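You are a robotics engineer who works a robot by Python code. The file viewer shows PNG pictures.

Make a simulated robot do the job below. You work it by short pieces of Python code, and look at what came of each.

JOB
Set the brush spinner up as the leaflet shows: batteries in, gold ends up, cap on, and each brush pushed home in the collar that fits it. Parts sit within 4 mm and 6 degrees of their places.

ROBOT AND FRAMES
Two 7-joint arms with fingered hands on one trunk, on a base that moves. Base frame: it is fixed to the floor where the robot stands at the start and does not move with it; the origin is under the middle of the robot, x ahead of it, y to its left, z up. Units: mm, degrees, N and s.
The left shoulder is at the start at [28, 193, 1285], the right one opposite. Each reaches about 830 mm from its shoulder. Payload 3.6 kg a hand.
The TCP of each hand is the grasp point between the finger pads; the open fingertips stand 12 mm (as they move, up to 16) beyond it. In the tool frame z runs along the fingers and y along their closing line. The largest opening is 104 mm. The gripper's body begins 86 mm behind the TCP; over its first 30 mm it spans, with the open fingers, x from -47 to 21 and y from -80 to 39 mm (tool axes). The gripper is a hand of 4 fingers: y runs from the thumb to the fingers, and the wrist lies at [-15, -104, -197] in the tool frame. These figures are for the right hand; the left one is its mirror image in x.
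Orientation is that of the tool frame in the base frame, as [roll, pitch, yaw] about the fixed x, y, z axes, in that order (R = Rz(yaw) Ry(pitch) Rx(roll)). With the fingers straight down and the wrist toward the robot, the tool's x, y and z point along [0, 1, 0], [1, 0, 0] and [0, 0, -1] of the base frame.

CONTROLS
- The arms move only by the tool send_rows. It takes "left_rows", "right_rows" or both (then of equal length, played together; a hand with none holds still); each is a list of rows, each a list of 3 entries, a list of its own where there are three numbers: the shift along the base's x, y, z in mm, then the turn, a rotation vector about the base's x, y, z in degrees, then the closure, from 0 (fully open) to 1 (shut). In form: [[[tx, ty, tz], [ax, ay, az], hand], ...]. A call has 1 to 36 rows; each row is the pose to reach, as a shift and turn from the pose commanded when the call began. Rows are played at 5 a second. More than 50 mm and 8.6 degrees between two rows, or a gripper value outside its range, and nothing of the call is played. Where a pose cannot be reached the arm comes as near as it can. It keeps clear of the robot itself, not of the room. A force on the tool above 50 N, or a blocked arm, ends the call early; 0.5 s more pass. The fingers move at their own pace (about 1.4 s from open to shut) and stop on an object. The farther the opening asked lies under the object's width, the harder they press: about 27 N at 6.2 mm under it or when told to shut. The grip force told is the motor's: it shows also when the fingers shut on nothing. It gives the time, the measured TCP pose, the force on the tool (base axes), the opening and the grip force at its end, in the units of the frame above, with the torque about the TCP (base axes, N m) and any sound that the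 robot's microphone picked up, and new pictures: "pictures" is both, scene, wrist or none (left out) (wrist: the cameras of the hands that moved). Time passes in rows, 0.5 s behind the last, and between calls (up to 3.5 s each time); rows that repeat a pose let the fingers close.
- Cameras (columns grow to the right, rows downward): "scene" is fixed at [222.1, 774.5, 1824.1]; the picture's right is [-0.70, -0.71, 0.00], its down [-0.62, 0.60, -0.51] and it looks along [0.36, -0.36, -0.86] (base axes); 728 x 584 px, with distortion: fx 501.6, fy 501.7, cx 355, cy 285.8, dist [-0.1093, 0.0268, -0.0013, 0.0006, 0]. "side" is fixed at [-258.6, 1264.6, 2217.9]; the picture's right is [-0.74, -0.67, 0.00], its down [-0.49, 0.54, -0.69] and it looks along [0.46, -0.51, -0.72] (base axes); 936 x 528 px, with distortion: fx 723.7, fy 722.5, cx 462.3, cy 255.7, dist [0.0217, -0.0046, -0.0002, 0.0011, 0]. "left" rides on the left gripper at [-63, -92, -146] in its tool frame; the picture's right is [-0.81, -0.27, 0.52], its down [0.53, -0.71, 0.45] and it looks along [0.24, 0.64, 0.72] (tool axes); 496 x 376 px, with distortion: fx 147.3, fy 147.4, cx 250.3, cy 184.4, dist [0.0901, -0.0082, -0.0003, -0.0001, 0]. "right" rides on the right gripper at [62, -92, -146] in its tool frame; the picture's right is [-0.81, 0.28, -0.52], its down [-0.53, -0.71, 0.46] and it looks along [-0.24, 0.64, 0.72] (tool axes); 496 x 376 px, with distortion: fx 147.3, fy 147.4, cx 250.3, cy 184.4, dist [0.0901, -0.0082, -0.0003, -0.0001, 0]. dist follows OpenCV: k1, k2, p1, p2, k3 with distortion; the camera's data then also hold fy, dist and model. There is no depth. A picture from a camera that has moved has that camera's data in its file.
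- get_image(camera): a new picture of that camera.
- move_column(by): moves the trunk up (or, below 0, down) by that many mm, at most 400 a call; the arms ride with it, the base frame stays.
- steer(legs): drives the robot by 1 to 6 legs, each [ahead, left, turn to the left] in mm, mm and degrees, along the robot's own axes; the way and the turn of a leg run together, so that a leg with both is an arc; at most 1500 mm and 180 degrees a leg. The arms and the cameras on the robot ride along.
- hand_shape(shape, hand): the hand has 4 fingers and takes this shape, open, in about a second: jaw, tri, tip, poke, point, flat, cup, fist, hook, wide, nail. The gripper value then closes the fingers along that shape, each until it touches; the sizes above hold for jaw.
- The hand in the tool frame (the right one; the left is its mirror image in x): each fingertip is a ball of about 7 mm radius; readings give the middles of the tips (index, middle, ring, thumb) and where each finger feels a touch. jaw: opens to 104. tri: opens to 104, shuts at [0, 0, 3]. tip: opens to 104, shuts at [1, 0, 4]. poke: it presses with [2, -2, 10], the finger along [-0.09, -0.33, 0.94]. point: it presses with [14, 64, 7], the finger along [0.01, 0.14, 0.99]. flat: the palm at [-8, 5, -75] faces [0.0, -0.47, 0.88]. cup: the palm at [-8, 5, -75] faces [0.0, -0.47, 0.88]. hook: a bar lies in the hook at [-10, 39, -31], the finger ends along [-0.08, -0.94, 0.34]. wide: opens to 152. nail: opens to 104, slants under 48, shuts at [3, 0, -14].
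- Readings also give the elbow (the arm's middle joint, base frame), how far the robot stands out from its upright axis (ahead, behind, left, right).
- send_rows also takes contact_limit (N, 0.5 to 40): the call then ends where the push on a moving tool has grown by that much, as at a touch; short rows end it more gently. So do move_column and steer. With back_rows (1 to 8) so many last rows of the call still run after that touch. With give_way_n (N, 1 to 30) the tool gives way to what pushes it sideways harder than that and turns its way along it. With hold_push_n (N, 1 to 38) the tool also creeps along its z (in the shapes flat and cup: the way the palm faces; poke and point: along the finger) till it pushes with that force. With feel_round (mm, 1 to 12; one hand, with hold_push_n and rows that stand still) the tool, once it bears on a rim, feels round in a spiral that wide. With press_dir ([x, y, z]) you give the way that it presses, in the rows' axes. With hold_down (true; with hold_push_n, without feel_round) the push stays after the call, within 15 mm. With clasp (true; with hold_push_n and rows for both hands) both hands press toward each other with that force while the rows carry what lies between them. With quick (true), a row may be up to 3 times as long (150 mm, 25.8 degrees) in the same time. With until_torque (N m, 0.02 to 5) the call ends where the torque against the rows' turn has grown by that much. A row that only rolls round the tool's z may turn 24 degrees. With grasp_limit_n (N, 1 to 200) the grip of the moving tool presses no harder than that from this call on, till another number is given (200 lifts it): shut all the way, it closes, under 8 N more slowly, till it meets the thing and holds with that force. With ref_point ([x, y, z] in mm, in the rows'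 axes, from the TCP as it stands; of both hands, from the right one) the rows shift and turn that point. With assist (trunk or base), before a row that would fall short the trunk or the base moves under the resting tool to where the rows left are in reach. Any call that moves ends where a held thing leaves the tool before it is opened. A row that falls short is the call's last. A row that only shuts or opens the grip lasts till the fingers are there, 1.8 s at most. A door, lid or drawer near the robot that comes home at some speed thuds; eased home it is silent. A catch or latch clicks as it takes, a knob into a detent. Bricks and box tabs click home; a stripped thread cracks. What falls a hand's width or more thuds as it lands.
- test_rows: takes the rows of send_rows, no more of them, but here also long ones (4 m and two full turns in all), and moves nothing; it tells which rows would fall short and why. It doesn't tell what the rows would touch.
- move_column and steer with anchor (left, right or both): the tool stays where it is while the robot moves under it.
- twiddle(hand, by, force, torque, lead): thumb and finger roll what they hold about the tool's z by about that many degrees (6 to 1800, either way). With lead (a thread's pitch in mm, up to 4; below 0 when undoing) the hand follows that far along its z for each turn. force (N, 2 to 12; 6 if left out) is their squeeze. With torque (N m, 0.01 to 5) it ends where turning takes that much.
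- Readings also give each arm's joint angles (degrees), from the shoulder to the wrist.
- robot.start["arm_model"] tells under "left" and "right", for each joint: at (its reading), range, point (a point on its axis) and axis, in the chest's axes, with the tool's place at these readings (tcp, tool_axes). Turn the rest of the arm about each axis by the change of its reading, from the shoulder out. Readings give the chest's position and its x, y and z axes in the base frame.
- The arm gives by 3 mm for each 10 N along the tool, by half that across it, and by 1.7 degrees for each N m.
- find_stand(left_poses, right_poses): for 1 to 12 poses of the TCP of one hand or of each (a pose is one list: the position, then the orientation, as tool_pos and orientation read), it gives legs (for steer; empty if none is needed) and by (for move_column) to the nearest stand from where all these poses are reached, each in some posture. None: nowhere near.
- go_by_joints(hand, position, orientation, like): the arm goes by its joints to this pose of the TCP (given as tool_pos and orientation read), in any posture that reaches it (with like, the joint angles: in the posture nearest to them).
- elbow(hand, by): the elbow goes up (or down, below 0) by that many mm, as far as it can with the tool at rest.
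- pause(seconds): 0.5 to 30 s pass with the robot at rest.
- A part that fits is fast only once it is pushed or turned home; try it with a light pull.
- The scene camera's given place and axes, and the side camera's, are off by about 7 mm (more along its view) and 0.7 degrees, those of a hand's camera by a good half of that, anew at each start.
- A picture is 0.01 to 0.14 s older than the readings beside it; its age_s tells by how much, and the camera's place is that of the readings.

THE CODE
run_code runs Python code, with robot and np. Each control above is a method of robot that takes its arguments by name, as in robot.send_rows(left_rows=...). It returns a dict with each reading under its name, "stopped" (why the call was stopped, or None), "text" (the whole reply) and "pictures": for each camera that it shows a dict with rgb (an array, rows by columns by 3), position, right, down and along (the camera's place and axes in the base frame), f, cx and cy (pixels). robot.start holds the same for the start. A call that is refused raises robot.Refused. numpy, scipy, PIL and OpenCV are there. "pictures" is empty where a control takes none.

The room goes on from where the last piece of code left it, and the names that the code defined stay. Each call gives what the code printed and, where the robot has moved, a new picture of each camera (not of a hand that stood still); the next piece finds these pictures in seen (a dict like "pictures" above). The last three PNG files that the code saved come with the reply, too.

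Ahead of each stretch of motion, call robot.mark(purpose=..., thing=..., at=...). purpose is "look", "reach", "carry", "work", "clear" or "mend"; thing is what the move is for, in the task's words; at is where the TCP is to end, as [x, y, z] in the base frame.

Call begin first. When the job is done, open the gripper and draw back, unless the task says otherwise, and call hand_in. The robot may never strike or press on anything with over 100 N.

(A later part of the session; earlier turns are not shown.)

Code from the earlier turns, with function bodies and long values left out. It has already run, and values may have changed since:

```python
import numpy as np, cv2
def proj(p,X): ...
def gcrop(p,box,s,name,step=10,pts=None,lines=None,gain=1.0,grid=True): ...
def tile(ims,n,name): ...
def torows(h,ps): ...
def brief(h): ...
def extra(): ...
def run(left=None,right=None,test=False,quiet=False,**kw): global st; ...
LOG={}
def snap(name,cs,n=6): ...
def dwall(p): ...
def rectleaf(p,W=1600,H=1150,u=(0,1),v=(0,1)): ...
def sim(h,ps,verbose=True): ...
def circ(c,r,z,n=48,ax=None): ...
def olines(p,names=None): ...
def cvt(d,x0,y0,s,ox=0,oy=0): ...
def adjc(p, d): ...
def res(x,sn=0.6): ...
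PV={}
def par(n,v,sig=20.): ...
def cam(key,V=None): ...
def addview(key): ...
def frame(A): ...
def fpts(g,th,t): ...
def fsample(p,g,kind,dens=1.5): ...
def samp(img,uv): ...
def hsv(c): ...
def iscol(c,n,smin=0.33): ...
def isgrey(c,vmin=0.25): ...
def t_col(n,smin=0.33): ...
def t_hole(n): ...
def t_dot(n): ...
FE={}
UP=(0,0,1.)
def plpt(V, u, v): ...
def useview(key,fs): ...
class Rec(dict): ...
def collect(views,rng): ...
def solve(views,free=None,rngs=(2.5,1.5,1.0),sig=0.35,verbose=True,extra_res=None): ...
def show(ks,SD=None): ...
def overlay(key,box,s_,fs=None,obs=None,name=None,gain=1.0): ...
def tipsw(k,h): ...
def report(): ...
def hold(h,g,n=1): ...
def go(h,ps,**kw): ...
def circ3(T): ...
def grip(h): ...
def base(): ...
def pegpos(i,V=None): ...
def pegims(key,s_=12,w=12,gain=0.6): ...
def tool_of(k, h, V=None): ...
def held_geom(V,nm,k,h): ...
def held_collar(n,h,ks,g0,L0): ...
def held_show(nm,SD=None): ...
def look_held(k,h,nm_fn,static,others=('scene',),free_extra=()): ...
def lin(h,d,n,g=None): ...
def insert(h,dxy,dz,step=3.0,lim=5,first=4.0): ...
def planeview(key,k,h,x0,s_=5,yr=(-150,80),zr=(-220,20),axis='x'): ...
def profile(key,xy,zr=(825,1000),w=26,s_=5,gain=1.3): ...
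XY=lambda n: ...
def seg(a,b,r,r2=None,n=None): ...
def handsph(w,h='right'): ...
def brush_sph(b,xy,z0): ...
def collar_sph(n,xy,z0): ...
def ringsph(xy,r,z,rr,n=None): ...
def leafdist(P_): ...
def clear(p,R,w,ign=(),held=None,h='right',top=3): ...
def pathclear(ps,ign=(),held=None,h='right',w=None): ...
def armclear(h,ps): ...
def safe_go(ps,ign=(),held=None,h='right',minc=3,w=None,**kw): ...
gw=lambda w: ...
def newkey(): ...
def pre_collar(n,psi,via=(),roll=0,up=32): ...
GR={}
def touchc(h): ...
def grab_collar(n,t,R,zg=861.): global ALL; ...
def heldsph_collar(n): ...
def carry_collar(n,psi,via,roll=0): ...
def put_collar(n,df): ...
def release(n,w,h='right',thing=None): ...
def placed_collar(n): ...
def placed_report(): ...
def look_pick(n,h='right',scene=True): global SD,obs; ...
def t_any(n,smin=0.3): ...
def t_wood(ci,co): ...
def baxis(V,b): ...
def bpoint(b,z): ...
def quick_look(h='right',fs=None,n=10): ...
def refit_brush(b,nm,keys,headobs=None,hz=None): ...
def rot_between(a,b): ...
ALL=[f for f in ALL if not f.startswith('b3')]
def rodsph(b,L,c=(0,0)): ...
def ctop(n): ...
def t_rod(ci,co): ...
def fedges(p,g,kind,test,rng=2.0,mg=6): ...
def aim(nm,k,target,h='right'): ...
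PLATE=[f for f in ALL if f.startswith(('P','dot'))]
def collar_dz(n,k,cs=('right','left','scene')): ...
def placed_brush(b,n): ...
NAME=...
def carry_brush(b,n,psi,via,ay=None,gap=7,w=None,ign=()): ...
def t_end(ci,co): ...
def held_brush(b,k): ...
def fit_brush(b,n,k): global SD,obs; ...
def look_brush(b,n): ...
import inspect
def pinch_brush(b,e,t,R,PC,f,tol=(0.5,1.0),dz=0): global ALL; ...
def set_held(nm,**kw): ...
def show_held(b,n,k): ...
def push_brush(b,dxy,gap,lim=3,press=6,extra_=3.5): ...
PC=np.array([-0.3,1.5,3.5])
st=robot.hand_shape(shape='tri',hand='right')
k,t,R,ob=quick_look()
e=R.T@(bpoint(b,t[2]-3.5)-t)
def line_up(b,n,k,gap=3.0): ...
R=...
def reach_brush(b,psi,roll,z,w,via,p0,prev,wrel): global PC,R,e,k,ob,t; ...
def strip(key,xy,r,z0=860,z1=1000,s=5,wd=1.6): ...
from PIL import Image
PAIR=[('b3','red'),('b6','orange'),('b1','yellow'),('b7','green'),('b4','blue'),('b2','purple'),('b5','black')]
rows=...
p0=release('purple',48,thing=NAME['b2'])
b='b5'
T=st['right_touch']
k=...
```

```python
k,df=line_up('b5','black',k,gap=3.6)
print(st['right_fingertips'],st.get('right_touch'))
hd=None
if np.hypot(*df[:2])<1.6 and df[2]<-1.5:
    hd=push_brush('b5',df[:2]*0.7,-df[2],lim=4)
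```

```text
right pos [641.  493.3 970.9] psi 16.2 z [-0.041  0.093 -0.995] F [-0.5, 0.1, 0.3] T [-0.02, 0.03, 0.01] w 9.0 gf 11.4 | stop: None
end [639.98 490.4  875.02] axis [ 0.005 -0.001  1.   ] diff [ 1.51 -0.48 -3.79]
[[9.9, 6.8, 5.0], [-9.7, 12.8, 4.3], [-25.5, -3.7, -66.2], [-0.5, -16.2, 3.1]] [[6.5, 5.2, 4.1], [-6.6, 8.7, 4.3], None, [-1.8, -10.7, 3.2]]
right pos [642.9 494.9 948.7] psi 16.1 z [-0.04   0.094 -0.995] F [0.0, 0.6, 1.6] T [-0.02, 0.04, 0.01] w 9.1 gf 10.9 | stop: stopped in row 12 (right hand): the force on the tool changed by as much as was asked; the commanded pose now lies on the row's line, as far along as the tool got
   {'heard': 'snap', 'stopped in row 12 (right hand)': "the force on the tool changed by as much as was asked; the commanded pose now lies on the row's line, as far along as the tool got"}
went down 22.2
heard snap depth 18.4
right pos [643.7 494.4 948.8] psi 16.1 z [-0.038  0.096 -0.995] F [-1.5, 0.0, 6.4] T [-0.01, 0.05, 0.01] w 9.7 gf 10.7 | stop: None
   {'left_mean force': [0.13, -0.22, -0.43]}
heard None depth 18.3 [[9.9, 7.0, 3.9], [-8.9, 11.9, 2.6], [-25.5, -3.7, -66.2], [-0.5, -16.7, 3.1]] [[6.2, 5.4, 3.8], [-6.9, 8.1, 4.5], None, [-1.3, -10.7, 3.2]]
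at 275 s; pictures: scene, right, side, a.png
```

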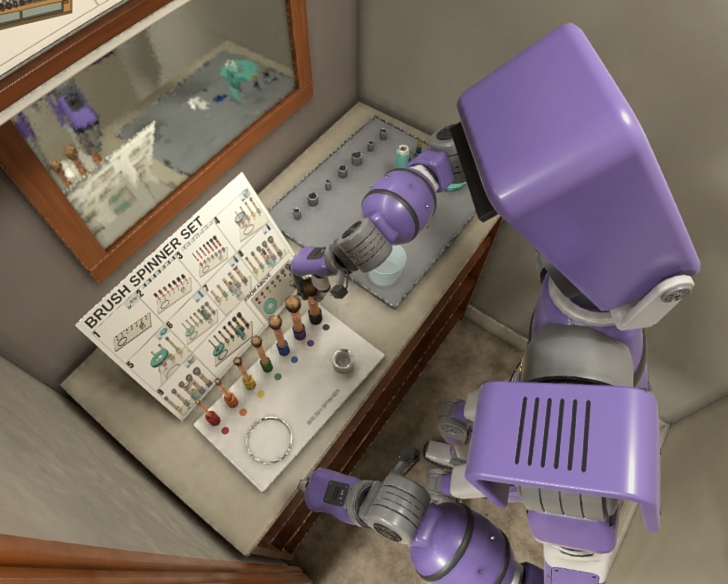

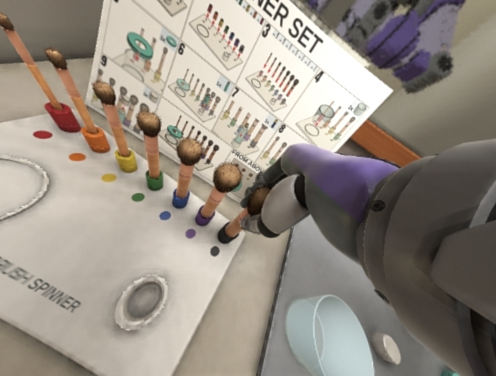

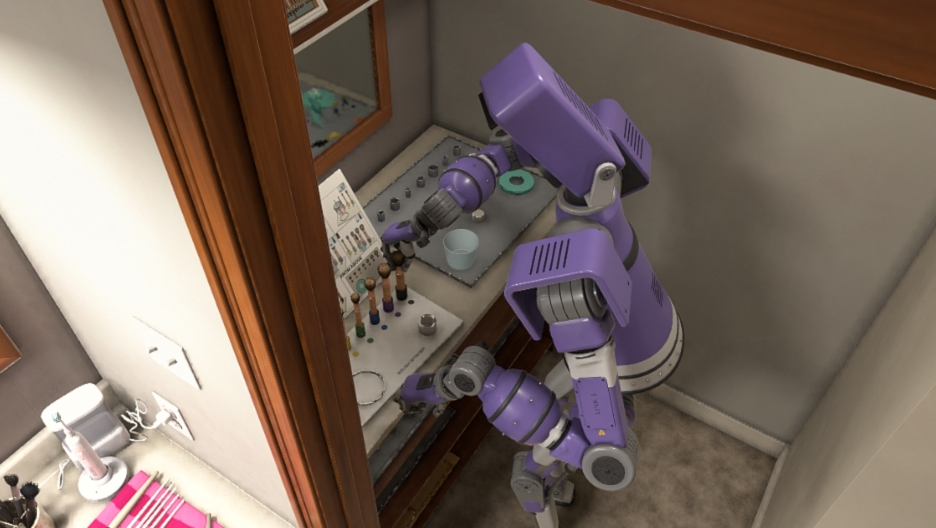

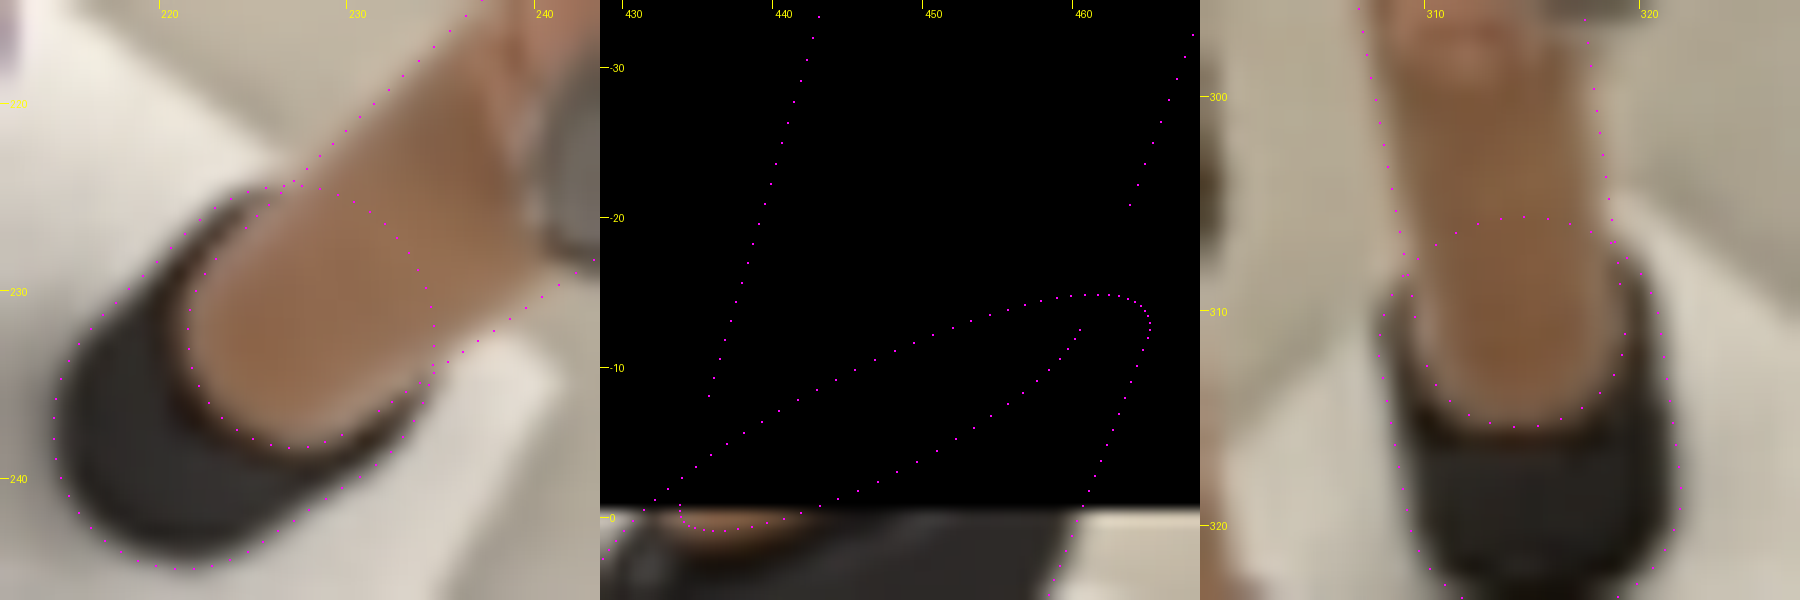

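```python
k=newkey(); snap(k,['right','left','scene','side'],n=24); useview((k,'right'),PLATE); addview((k,'left'))
solve({(k,'right'):PLATE,(k,'left'):PLATE},free=lambda x:x.startswith(k+'.'),rngs=(2,1),verbose=False)
KB5=k
rows=[np.hstack([strip((k,c),ctop(n)[:2],PV[b_+'.r'],z0=865,z1=975,s=4) for b_,n in PAIR[:7]]) for c in ('right','scene')]
Image.fromarray(np.vstack(rows)).save('a.png')
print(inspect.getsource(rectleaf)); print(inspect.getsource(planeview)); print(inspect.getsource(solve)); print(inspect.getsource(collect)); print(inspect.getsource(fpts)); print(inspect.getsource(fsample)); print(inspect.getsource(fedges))
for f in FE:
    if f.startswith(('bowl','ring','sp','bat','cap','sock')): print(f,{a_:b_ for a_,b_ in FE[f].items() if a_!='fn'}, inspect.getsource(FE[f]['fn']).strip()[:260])
print({kk:round(float(v),2) for kk,v in PV.items() if kk.startswith(('bowl','ring','sp','bat','cap','sock'))})
print(ALL); print(PLATE)
```

```text
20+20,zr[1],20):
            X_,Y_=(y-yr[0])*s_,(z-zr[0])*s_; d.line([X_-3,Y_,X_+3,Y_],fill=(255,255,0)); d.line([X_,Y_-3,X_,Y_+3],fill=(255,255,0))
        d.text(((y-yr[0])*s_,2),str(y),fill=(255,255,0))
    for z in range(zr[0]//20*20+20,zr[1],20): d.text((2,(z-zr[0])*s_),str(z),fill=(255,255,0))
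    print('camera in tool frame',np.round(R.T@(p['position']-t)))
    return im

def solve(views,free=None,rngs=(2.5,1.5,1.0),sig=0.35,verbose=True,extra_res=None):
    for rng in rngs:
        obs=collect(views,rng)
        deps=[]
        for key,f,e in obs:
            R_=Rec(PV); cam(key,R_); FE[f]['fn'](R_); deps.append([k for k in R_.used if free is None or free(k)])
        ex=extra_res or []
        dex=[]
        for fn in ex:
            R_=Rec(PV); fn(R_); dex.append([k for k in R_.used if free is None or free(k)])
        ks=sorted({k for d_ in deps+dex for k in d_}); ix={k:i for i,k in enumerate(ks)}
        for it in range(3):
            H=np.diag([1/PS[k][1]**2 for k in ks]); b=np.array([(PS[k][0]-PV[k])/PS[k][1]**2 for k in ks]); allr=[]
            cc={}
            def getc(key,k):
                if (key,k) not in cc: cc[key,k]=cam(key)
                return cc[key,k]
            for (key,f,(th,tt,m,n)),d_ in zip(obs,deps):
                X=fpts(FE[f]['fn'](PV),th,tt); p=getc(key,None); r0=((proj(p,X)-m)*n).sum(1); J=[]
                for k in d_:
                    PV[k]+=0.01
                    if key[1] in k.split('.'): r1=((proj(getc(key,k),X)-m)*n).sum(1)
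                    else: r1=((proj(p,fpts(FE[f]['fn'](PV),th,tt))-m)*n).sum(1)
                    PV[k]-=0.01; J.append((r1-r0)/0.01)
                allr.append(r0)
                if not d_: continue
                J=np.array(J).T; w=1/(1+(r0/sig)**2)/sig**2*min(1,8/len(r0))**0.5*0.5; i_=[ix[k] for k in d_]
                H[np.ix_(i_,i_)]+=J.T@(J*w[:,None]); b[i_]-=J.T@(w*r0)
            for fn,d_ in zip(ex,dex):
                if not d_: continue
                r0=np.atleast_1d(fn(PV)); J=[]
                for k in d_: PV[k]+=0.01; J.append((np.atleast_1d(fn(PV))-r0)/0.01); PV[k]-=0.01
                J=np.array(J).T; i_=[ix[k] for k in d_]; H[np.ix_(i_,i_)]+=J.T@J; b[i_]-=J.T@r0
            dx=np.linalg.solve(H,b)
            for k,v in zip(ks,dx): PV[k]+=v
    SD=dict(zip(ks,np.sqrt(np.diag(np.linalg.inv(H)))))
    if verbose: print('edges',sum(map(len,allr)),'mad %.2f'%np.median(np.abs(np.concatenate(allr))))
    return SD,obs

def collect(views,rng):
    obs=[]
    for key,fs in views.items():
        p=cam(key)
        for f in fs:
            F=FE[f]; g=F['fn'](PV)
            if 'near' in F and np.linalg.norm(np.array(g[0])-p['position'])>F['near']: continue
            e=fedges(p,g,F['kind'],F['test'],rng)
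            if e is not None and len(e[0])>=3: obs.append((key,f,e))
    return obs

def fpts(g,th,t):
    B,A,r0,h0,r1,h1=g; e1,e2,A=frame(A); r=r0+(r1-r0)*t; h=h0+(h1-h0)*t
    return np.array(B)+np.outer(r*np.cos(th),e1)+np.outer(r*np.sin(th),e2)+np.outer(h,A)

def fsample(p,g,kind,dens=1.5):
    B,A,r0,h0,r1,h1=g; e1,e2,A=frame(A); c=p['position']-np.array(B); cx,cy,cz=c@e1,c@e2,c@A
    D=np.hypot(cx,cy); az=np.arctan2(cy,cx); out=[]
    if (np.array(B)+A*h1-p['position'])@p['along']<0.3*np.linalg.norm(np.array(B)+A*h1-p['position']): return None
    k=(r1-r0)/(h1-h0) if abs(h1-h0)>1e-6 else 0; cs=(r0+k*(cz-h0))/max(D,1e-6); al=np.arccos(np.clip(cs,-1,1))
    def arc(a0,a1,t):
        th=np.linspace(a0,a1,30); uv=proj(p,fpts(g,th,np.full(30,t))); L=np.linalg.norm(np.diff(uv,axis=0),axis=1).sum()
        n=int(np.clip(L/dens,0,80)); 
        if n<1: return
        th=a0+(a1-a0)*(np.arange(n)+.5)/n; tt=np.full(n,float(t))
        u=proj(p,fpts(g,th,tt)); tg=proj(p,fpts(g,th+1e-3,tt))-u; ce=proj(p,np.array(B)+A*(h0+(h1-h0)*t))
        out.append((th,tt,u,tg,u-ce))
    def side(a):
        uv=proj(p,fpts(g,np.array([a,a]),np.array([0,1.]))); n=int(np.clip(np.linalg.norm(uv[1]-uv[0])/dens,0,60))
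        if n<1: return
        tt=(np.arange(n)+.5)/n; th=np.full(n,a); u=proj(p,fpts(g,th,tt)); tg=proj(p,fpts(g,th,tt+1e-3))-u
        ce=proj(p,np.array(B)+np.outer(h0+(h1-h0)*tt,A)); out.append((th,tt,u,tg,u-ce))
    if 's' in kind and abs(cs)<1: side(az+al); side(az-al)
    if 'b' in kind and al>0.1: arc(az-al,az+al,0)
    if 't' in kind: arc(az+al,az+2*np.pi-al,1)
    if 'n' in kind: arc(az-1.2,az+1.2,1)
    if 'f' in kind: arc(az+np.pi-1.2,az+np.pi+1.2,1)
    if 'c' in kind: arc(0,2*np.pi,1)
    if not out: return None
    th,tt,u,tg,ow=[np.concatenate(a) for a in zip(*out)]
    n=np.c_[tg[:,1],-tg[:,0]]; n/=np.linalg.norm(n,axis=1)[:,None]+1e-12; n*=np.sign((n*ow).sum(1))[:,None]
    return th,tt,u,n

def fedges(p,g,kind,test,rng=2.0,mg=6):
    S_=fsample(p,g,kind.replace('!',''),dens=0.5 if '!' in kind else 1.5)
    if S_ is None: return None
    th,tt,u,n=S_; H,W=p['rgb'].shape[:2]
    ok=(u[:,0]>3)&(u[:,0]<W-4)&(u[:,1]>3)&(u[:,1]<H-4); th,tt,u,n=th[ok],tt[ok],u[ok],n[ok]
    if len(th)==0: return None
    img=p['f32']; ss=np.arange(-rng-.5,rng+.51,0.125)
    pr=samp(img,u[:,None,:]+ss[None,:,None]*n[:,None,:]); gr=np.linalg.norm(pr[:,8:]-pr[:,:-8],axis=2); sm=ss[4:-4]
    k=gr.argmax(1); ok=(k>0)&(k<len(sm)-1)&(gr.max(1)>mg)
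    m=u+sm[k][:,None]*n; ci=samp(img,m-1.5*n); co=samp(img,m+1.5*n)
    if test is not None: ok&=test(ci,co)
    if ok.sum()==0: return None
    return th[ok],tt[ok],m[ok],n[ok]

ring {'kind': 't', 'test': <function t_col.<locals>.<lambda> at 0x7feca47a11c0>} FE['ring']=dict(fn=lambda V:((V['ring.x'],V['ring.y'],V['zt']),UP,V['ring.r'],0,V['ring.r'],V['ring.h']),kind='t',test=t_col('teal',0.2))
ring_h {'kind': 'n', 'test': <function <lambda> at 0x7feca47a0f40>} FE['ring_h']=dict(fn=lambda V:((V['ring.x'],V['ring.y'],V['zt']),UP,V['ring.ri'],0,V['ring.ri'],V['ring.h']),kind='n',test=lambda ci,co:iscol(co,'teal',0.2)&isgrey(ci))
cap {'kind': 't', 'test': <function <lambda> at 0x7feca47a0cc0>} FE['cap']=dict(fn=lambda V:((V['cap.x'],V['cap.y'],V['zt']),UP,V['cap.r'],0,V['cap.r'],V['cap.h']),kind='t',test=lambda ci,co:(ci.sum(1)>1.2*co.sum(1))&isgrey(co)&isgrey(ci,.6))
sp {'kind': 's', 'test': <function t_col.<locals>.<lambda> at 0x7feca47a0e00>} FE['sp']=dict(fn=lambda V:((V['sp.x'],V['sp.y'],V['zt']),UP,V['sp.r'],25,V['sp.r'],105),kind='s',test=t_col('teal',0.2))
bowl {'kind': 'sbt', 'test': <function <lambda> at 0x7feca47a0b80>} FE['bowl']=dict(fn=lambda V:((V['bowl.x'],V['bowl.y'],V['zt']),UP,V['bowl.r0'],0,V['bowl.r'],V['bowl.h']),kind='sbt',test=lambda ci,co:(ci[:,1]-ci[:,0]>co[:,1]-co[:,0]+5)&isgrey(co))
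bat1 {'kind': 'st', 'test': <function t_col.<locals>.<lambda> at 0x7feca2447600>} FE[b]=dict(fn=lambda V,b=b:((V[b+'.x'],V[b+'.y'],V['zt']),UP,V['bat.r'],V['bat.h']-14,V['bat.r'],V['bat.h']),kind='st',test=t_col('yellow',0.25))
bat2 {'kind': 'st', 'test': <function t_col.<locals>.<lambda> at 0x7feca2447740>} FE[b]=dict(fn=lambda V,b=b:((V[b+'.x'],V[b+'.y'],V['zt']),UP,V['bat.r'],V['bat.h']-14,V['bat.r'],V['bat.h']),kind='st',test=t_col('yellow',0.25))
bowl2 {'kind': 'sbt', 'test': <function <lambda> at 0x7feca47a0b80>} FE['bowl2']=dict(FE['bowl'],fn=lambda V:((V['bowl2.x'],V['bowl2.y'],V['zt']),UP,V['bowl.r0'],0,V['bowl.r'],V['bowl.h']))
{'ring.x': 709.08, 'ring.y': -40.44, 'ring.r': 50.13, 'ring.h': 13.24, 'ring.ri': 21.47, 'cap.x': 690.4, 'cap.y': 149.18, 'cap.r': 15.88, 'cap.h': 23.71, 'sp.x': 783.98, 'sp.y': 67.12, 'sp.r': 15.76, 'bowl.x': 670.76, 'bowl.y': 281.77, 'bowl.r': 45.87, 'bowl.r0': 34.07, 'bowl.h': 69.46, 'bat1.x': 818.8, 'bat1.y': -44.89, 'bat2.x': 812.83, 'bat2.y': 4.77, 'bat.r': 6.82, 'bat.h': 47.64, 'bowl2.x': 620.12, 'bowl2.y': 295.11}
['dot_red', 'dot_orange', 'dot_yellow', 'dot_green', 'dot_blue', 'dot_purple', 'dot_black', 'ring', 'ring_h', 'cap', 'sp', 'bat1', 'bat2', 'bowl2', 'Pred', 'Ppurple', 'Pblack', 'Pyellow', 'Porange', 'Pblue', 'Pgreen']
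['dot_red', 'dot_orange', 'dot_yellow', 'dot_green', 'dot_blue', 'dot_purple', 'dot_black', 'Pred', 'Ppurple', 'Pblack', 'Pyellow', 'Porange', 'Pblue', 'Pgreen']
at 275 s; pictures: a.png
```

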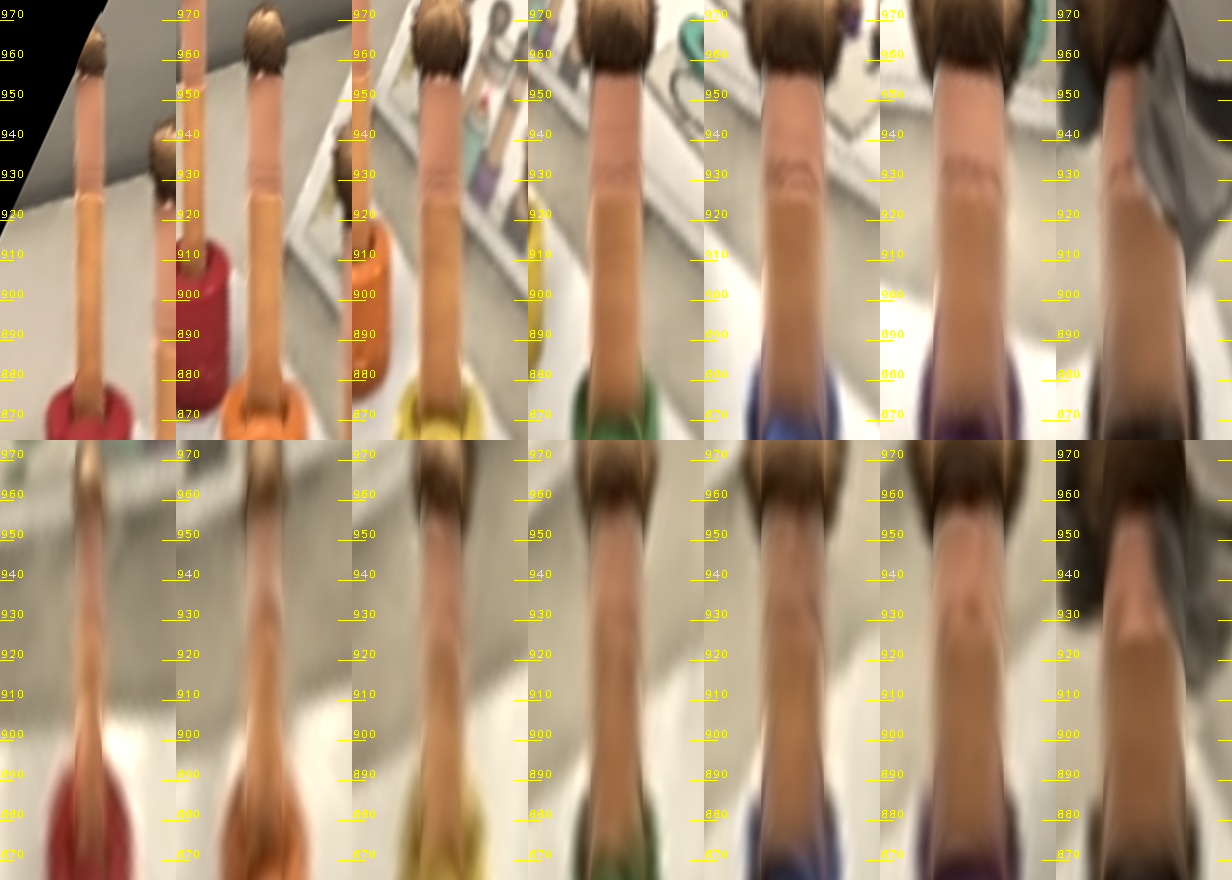

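```python
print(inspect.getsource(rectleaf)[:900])
print([ (kk,list(LOG[kk].keys())) for kk in list(LOG)[-24:]])
ims=[]
for c,w in (('left',110),('scene',45),('right',50)):
    u=proj(cam((k,c)),[507,739,840])[0]; print(c,u); ims.append(gcrop(cam((k,c)),(u[0]-w,u[1]-w,u[0]+w,u[1]+w),300/w,None,gain=1.1))
for c,w in (('right',40),('scene',22),('side',18)):
    u=proj(cam((k,c)),[520,522,855])[0]; print(c,u); ims.append(gcrop(cam((k,c)),(u[0]-w,u[1]-w,u[0]+w,u[1]+w),300/w,None,gain=1.1))
tile(ims,3,'a.png')
Image.fromarray(LOG[k]['left']['rgb'].astype(np.uint8)).resize((1488,1128),Image.LANCZOS).save('b.png')
```

```text
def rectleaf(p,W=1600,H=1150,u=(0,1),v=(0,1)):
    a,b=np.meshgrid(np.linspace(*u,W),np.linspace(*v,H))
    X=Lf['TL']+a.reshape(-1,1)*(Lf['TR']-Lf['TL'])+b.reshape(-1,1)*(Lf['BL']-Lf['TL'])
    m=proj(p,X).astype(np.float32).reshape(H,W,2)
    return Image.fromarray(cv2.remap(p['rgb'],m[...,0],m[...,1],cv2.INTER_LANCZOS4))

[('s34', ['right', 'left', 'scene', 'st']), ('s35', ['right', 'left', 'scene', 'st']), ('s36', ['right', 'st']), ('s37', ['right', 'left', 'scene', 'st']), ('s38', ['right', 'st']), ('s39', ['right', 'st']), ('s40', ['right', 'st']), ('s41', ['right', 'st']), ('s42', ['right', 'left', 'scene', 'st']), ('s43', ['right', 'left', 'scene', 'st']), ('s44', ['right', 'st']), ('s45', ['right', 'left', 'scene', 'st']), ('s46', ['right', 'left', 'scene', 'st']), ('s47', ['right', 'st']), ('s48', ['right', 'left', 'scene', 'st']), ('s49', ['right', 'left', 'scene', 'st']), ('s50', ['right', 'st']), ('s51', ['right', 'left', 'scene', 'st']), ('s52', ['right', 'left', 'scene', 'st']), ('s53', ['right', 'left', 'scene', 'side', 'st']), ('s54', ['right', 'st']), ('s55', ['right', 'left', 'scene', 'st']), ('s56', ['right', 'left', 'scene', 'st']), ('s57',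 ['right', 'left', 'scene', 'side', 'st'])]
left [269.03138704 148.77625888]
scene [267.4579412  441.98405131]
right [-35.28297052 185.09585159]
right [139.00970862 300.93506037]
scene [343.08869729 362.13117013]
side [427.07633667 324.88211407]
at 275 s; pictures: a.png, b.png
```

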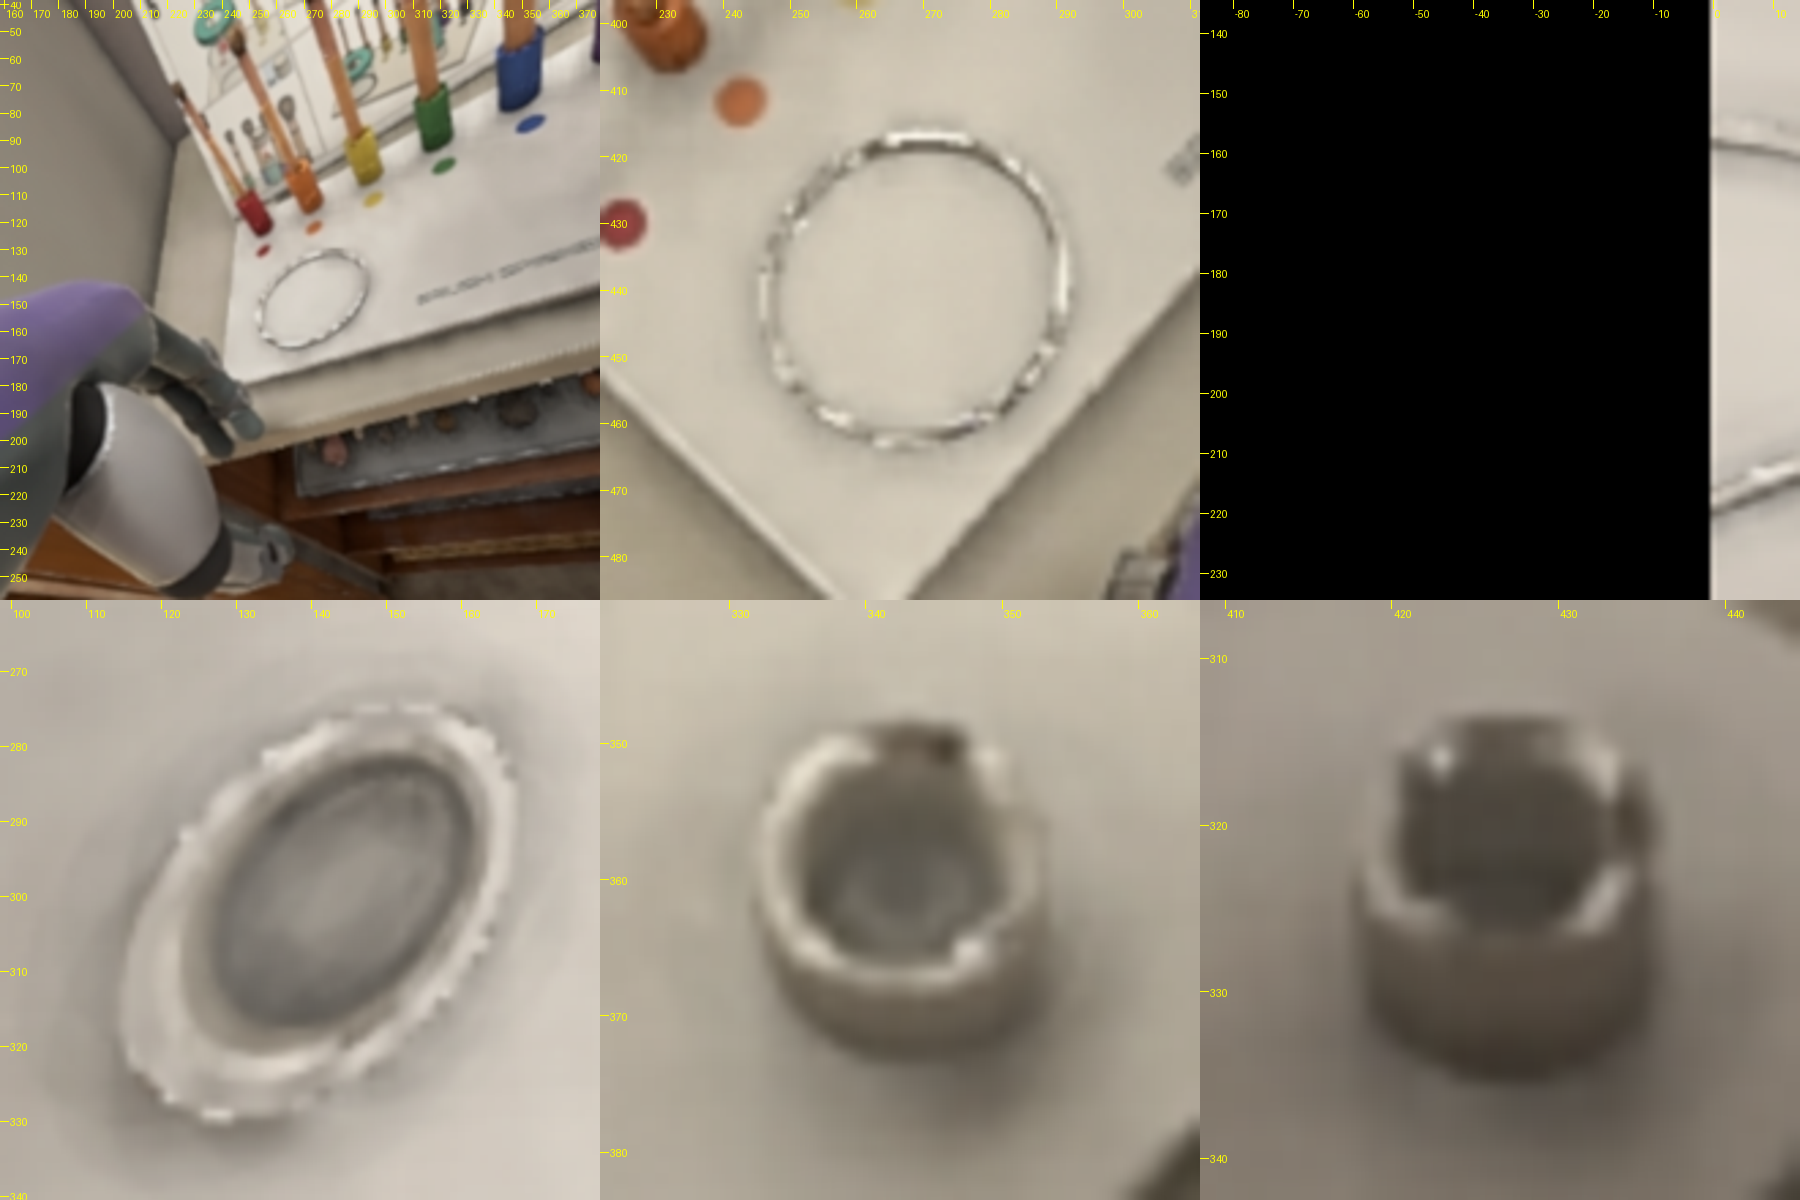

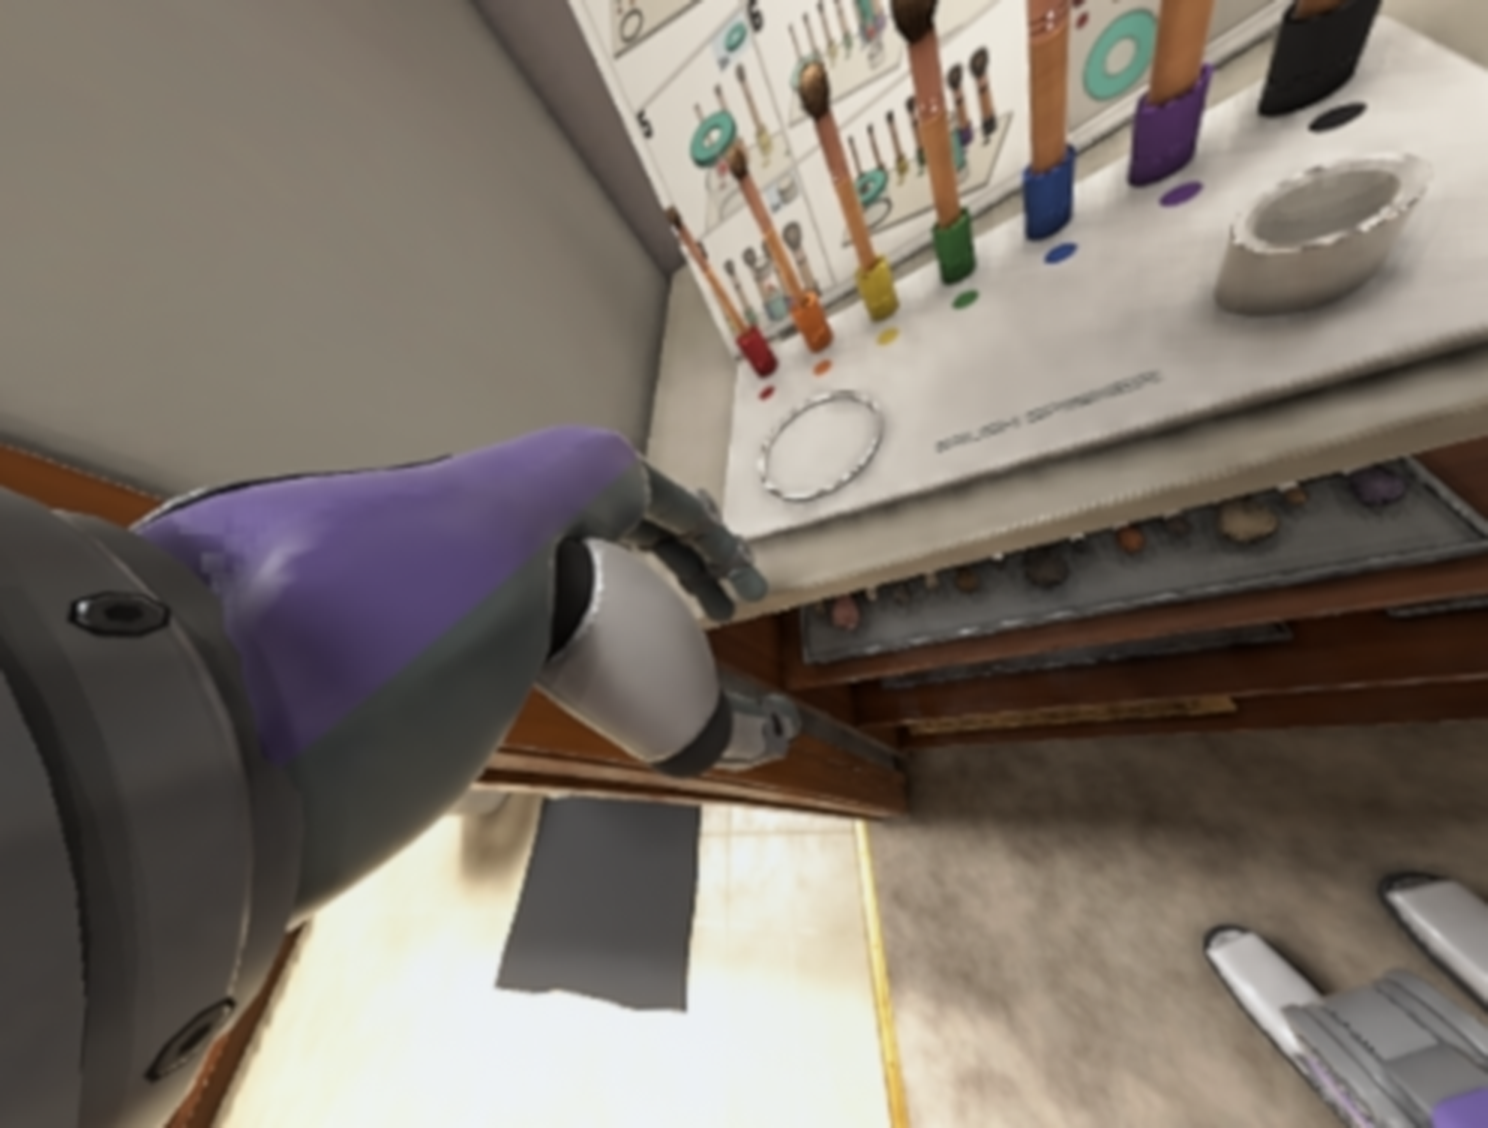

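```python
import cv2
from PIL import ImageDraw
def topview(key,xy,z,half=60,s=5,circles=(),gain=1.1):
    p=cam(key); a=np.arange(-half,half,1/s)+0.5/s
    Yg,Xg=np.meshgrid(xy[1]-a,xy[0]-a)   # up = +x, left = +y
    m=proj(p,np.stack([Xg,Yg,np.full_like(Xg,z)],-1).reshape(-1,3)).astype(np.float32).reshape(*Xg.shape,2)
    o=np.clip(cv2.remap(p['rgb'].astype(np.float32),m[...,0],m[...,1],cv2.INTER_CUBIC)*gain,0,255).astype(np.uint8)
    im=Image.fromarray(o); d=ImageDraw.Draw(im)
    for (cx,cy,r) in circles:
        for th in np.arange(0,360,6):
            x=cx+r*np.cos(np.radians(th)); y=cy+r*np.sin(np.radians(th)); U=(xy[1]-y+half)*s; V=(xy[0]-x+half)*s; d.ellipse([U-1,V-1,U+1,V+1],fill=(255,0,255))
    d.text((3,3),str(key),fill=(255,255,0))
    return im
zp=PV['zp']
keys=[('s35','right'),('s37','right'),('s42','right'),('s45','right'),(KB5,'scene'),(KB5,'left')]
tile([topview(kk,(507,739),zp+2,circles=[(507,739,42)]) for kk in keys],3,'a.png')
```

```text
at 275 s; pictures: a.png
```

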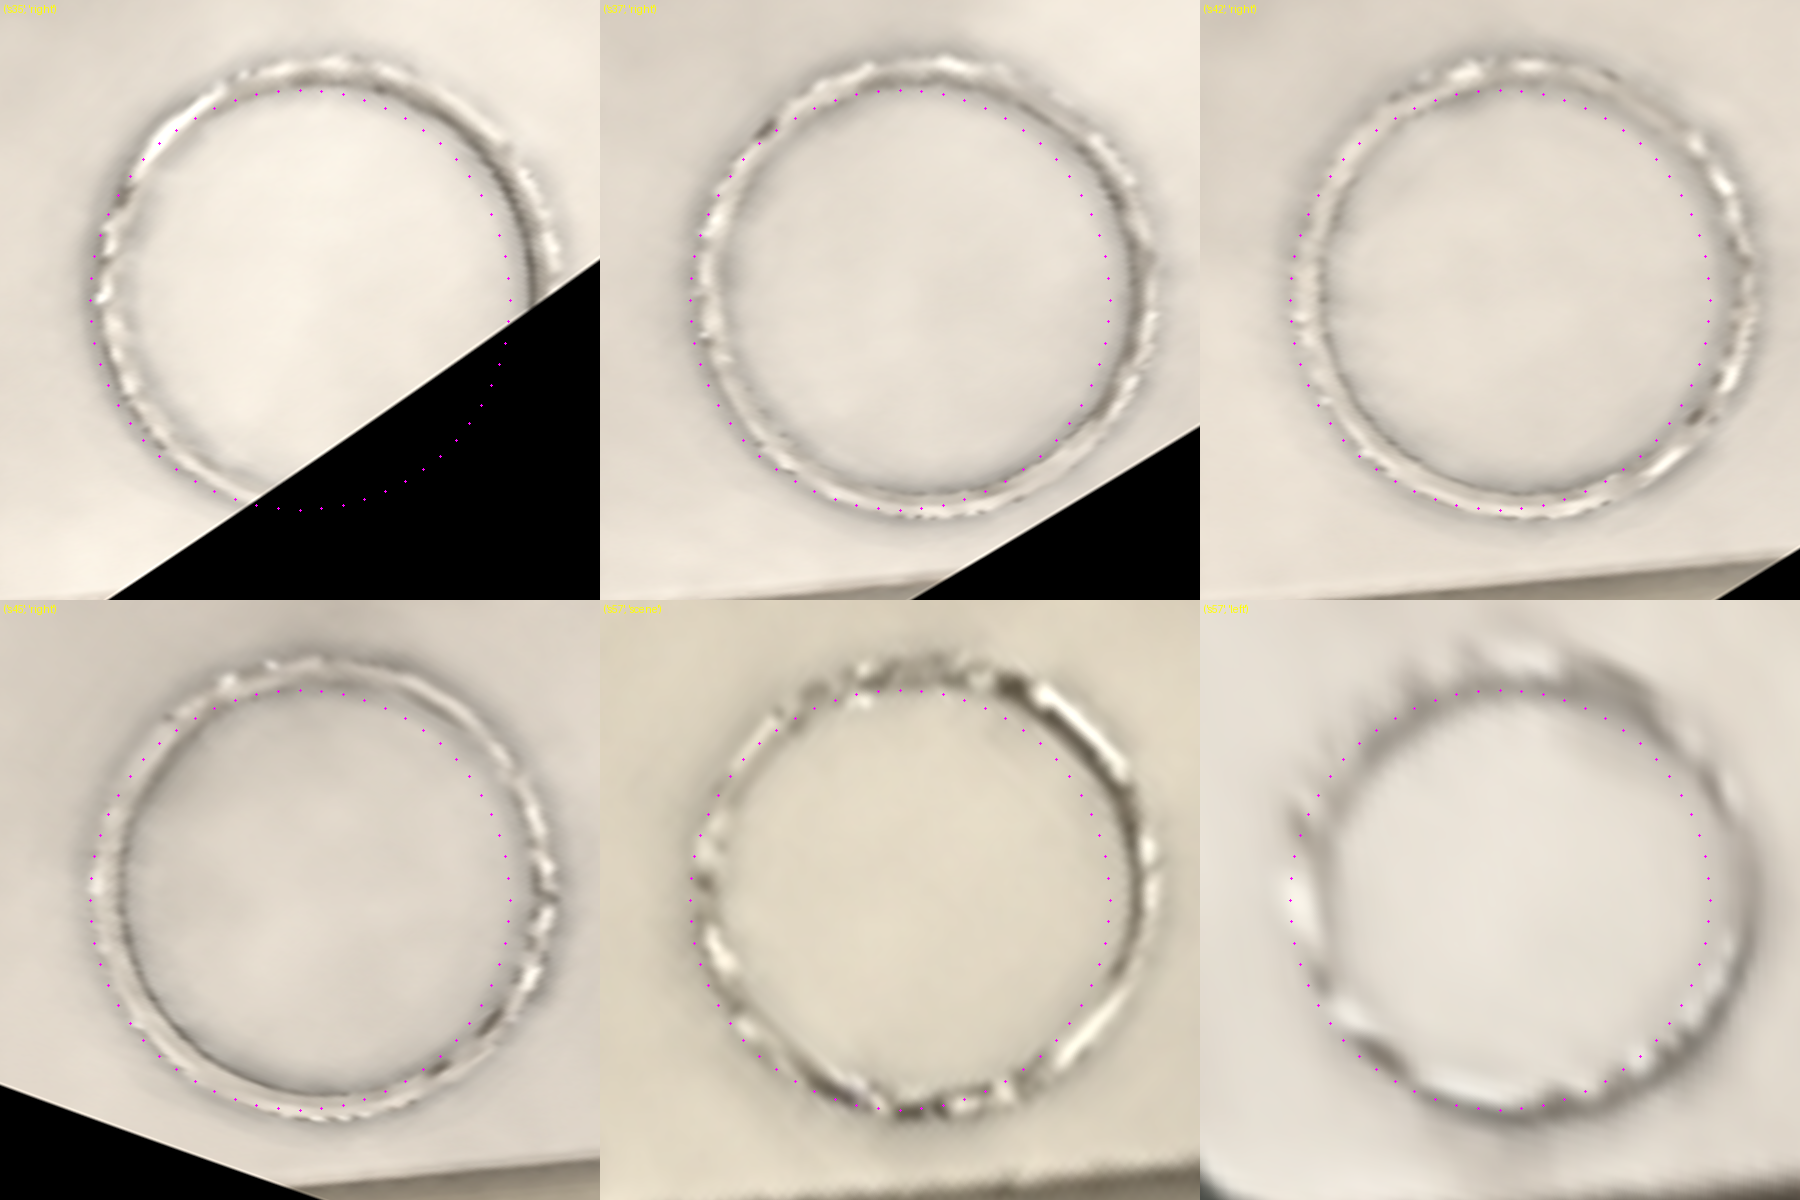

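```python
PRING=np.array([509.5,733.9])
par('so.x',524,6);par('so.y',523,6);par('so.r',22,3);par('so.ri',17,3);par('so.h',26,10)
keys=[('s51','right'),('s53','right'),('s55','right'),(KB5,'right'),(KB5,'scene'),(KB5,'left')]
for h_ in (22,):
    tile([topview(kk,(524,523),zp+h_,half=40,s=7.5,circles=[(524,523,22),(524,523,17)]) for kk in keys],3,'a.png')
```

```text
at 275 s; pictures: a.png
```

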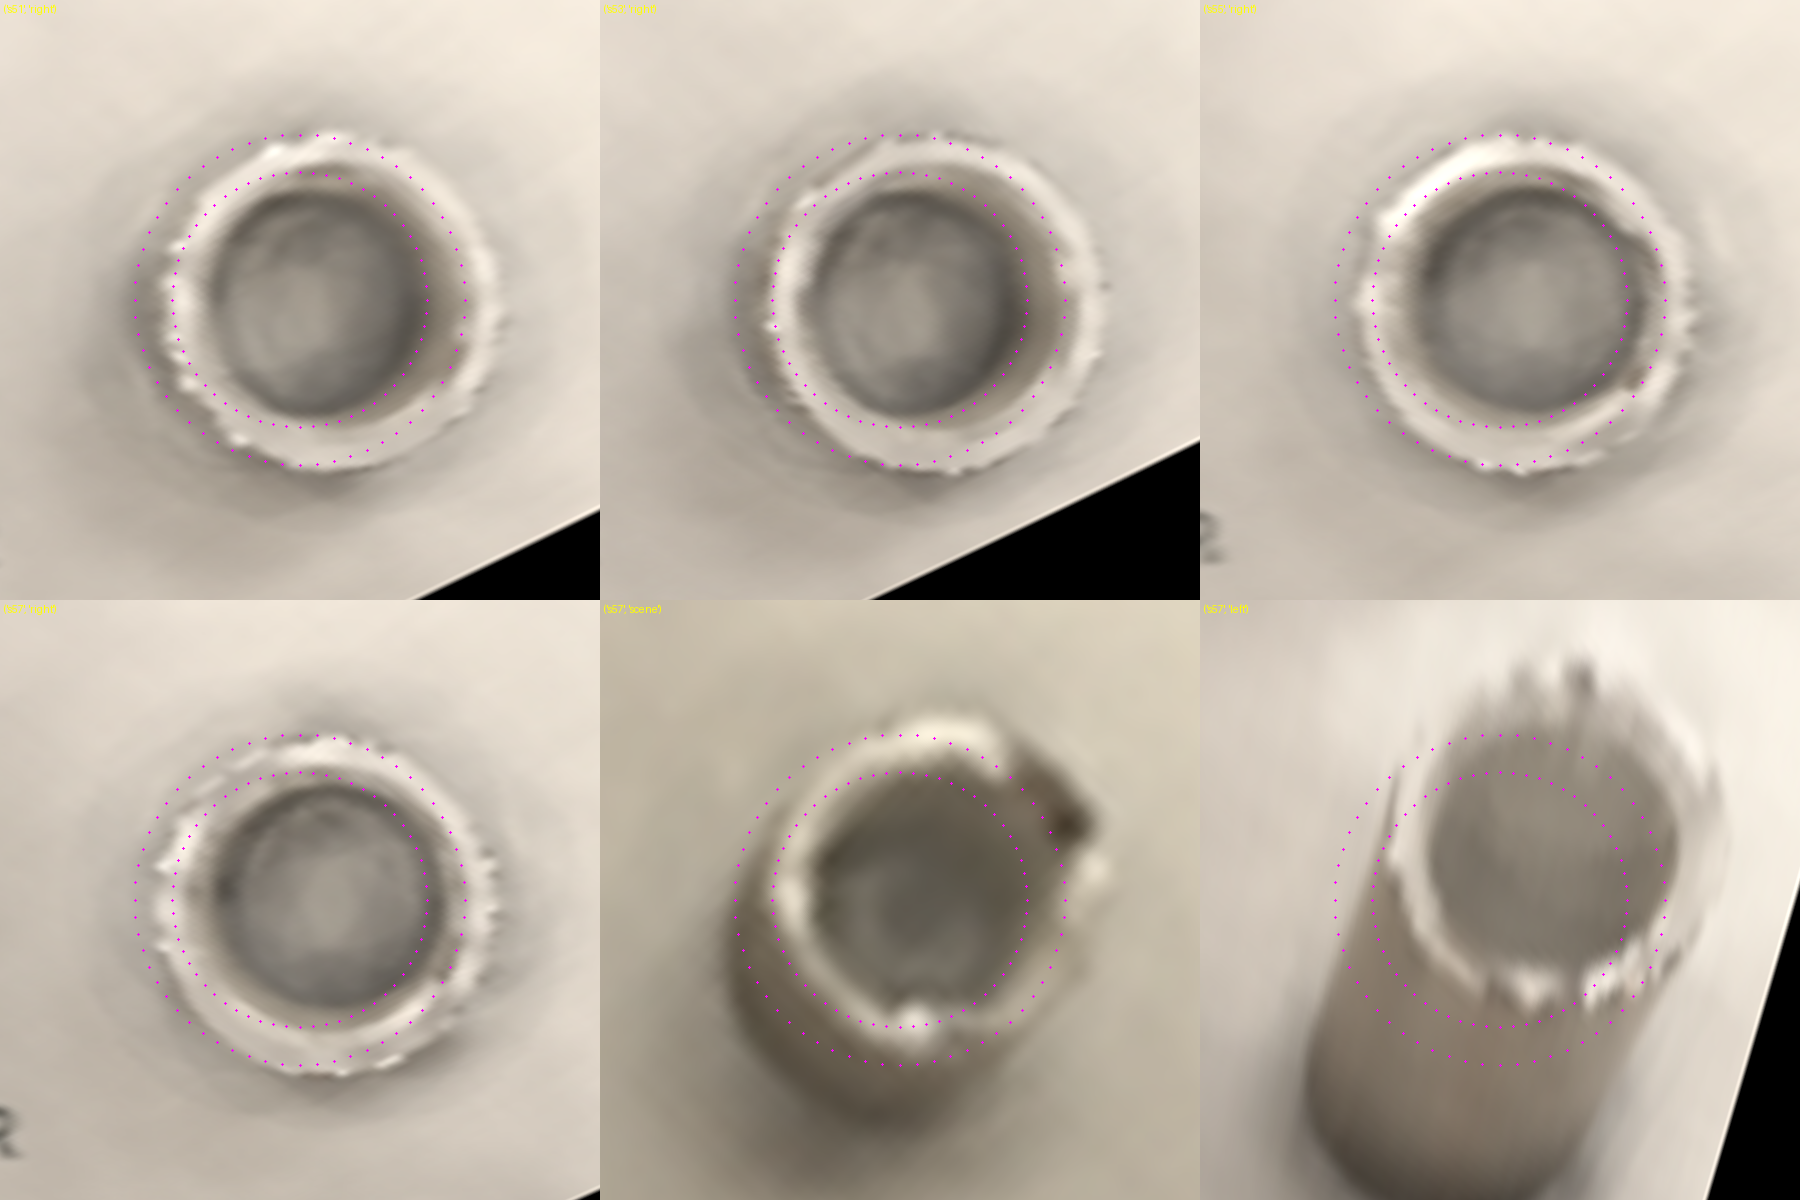

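```python
PV['so.x'],PV['so.y'],PV['so.h'],PV['so.r'],PV['so.ri']=523.5,519.5,28,21.7,16.8
par('so.rb',21.7,2)
lum=lambda c:c.sum(1)
FE['so']=dict(fn=lambda V:((V['so.x'],V['so.y'],V['zp']),UP,V['so.rb'],0,V['so.rb'],V['so.h']-3),kind='sb',test=lambda ci,co:lum(ci)<0.9*lum(co))
FE['so_t']=dict(fn=lambda V:((V['so.x'],V['so.y'],V['zp']),UP,V['so.r'],0,V['so.r'],V['so.h']),kind='c',test=lambda ci,co:lum(ci)>1.06*lum(co))
FE['so_i']=dict(fn=lambda V:((V['so.x'],V['so.y'],V['zp']),UP,V['so.ri'],0,V['so.ri'],V['so.h']),kind='c',test=lambda ci,co:lum(ci)<0.9*lum(co))
vs={(kk,'right'):['so_t','so_i'] for kk in ('s48','s49','s51','s52','s53','s55','s56',KB5)}
vs.update({(KB5,'scene'):['so','so_i'],(KB5,'left'):['so','so_i','so_t'],('s53','left'):['so','so_i','so_t'],('s53','scene'):['so','so_i'],(KB5,'side'):['so','so_i']})
SD,ob=solve(vs,free=lambda x:x.startswith('so.'),rngs=(2.5,1.5,1.2,1))
show(['so.x','so.y','so.h','so.r','so.ri','so.rb'],SD)
ims=[]
for key,w in ((('s51','right'),36),((KB5,'right'),36),(('s48','right'),36),((KB5,'scene'),18),((KB5,'left'),45),((KB5,'side'),16)):
    u=proj(cam(key),[523,519,852])[0]; ims.append(overlay(key,(u[0]-w,u[1]-w,u[0]+w,u[1]+w),300/w,fs=['so','so_t','so_i'],obs=ob,gain=1.1))
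tile(ims,3,'a.png')
```

```text
edges 1382 mad 0.24
so.x=523.33(0.04)  so.y=519.34(0.04)  so.h=28.44(0.10)  so.r=21.46(0.04)  so.ri=16.12(0.04)  so.rb=21.73(0.08)
at 275 s; pictures: a.png
```

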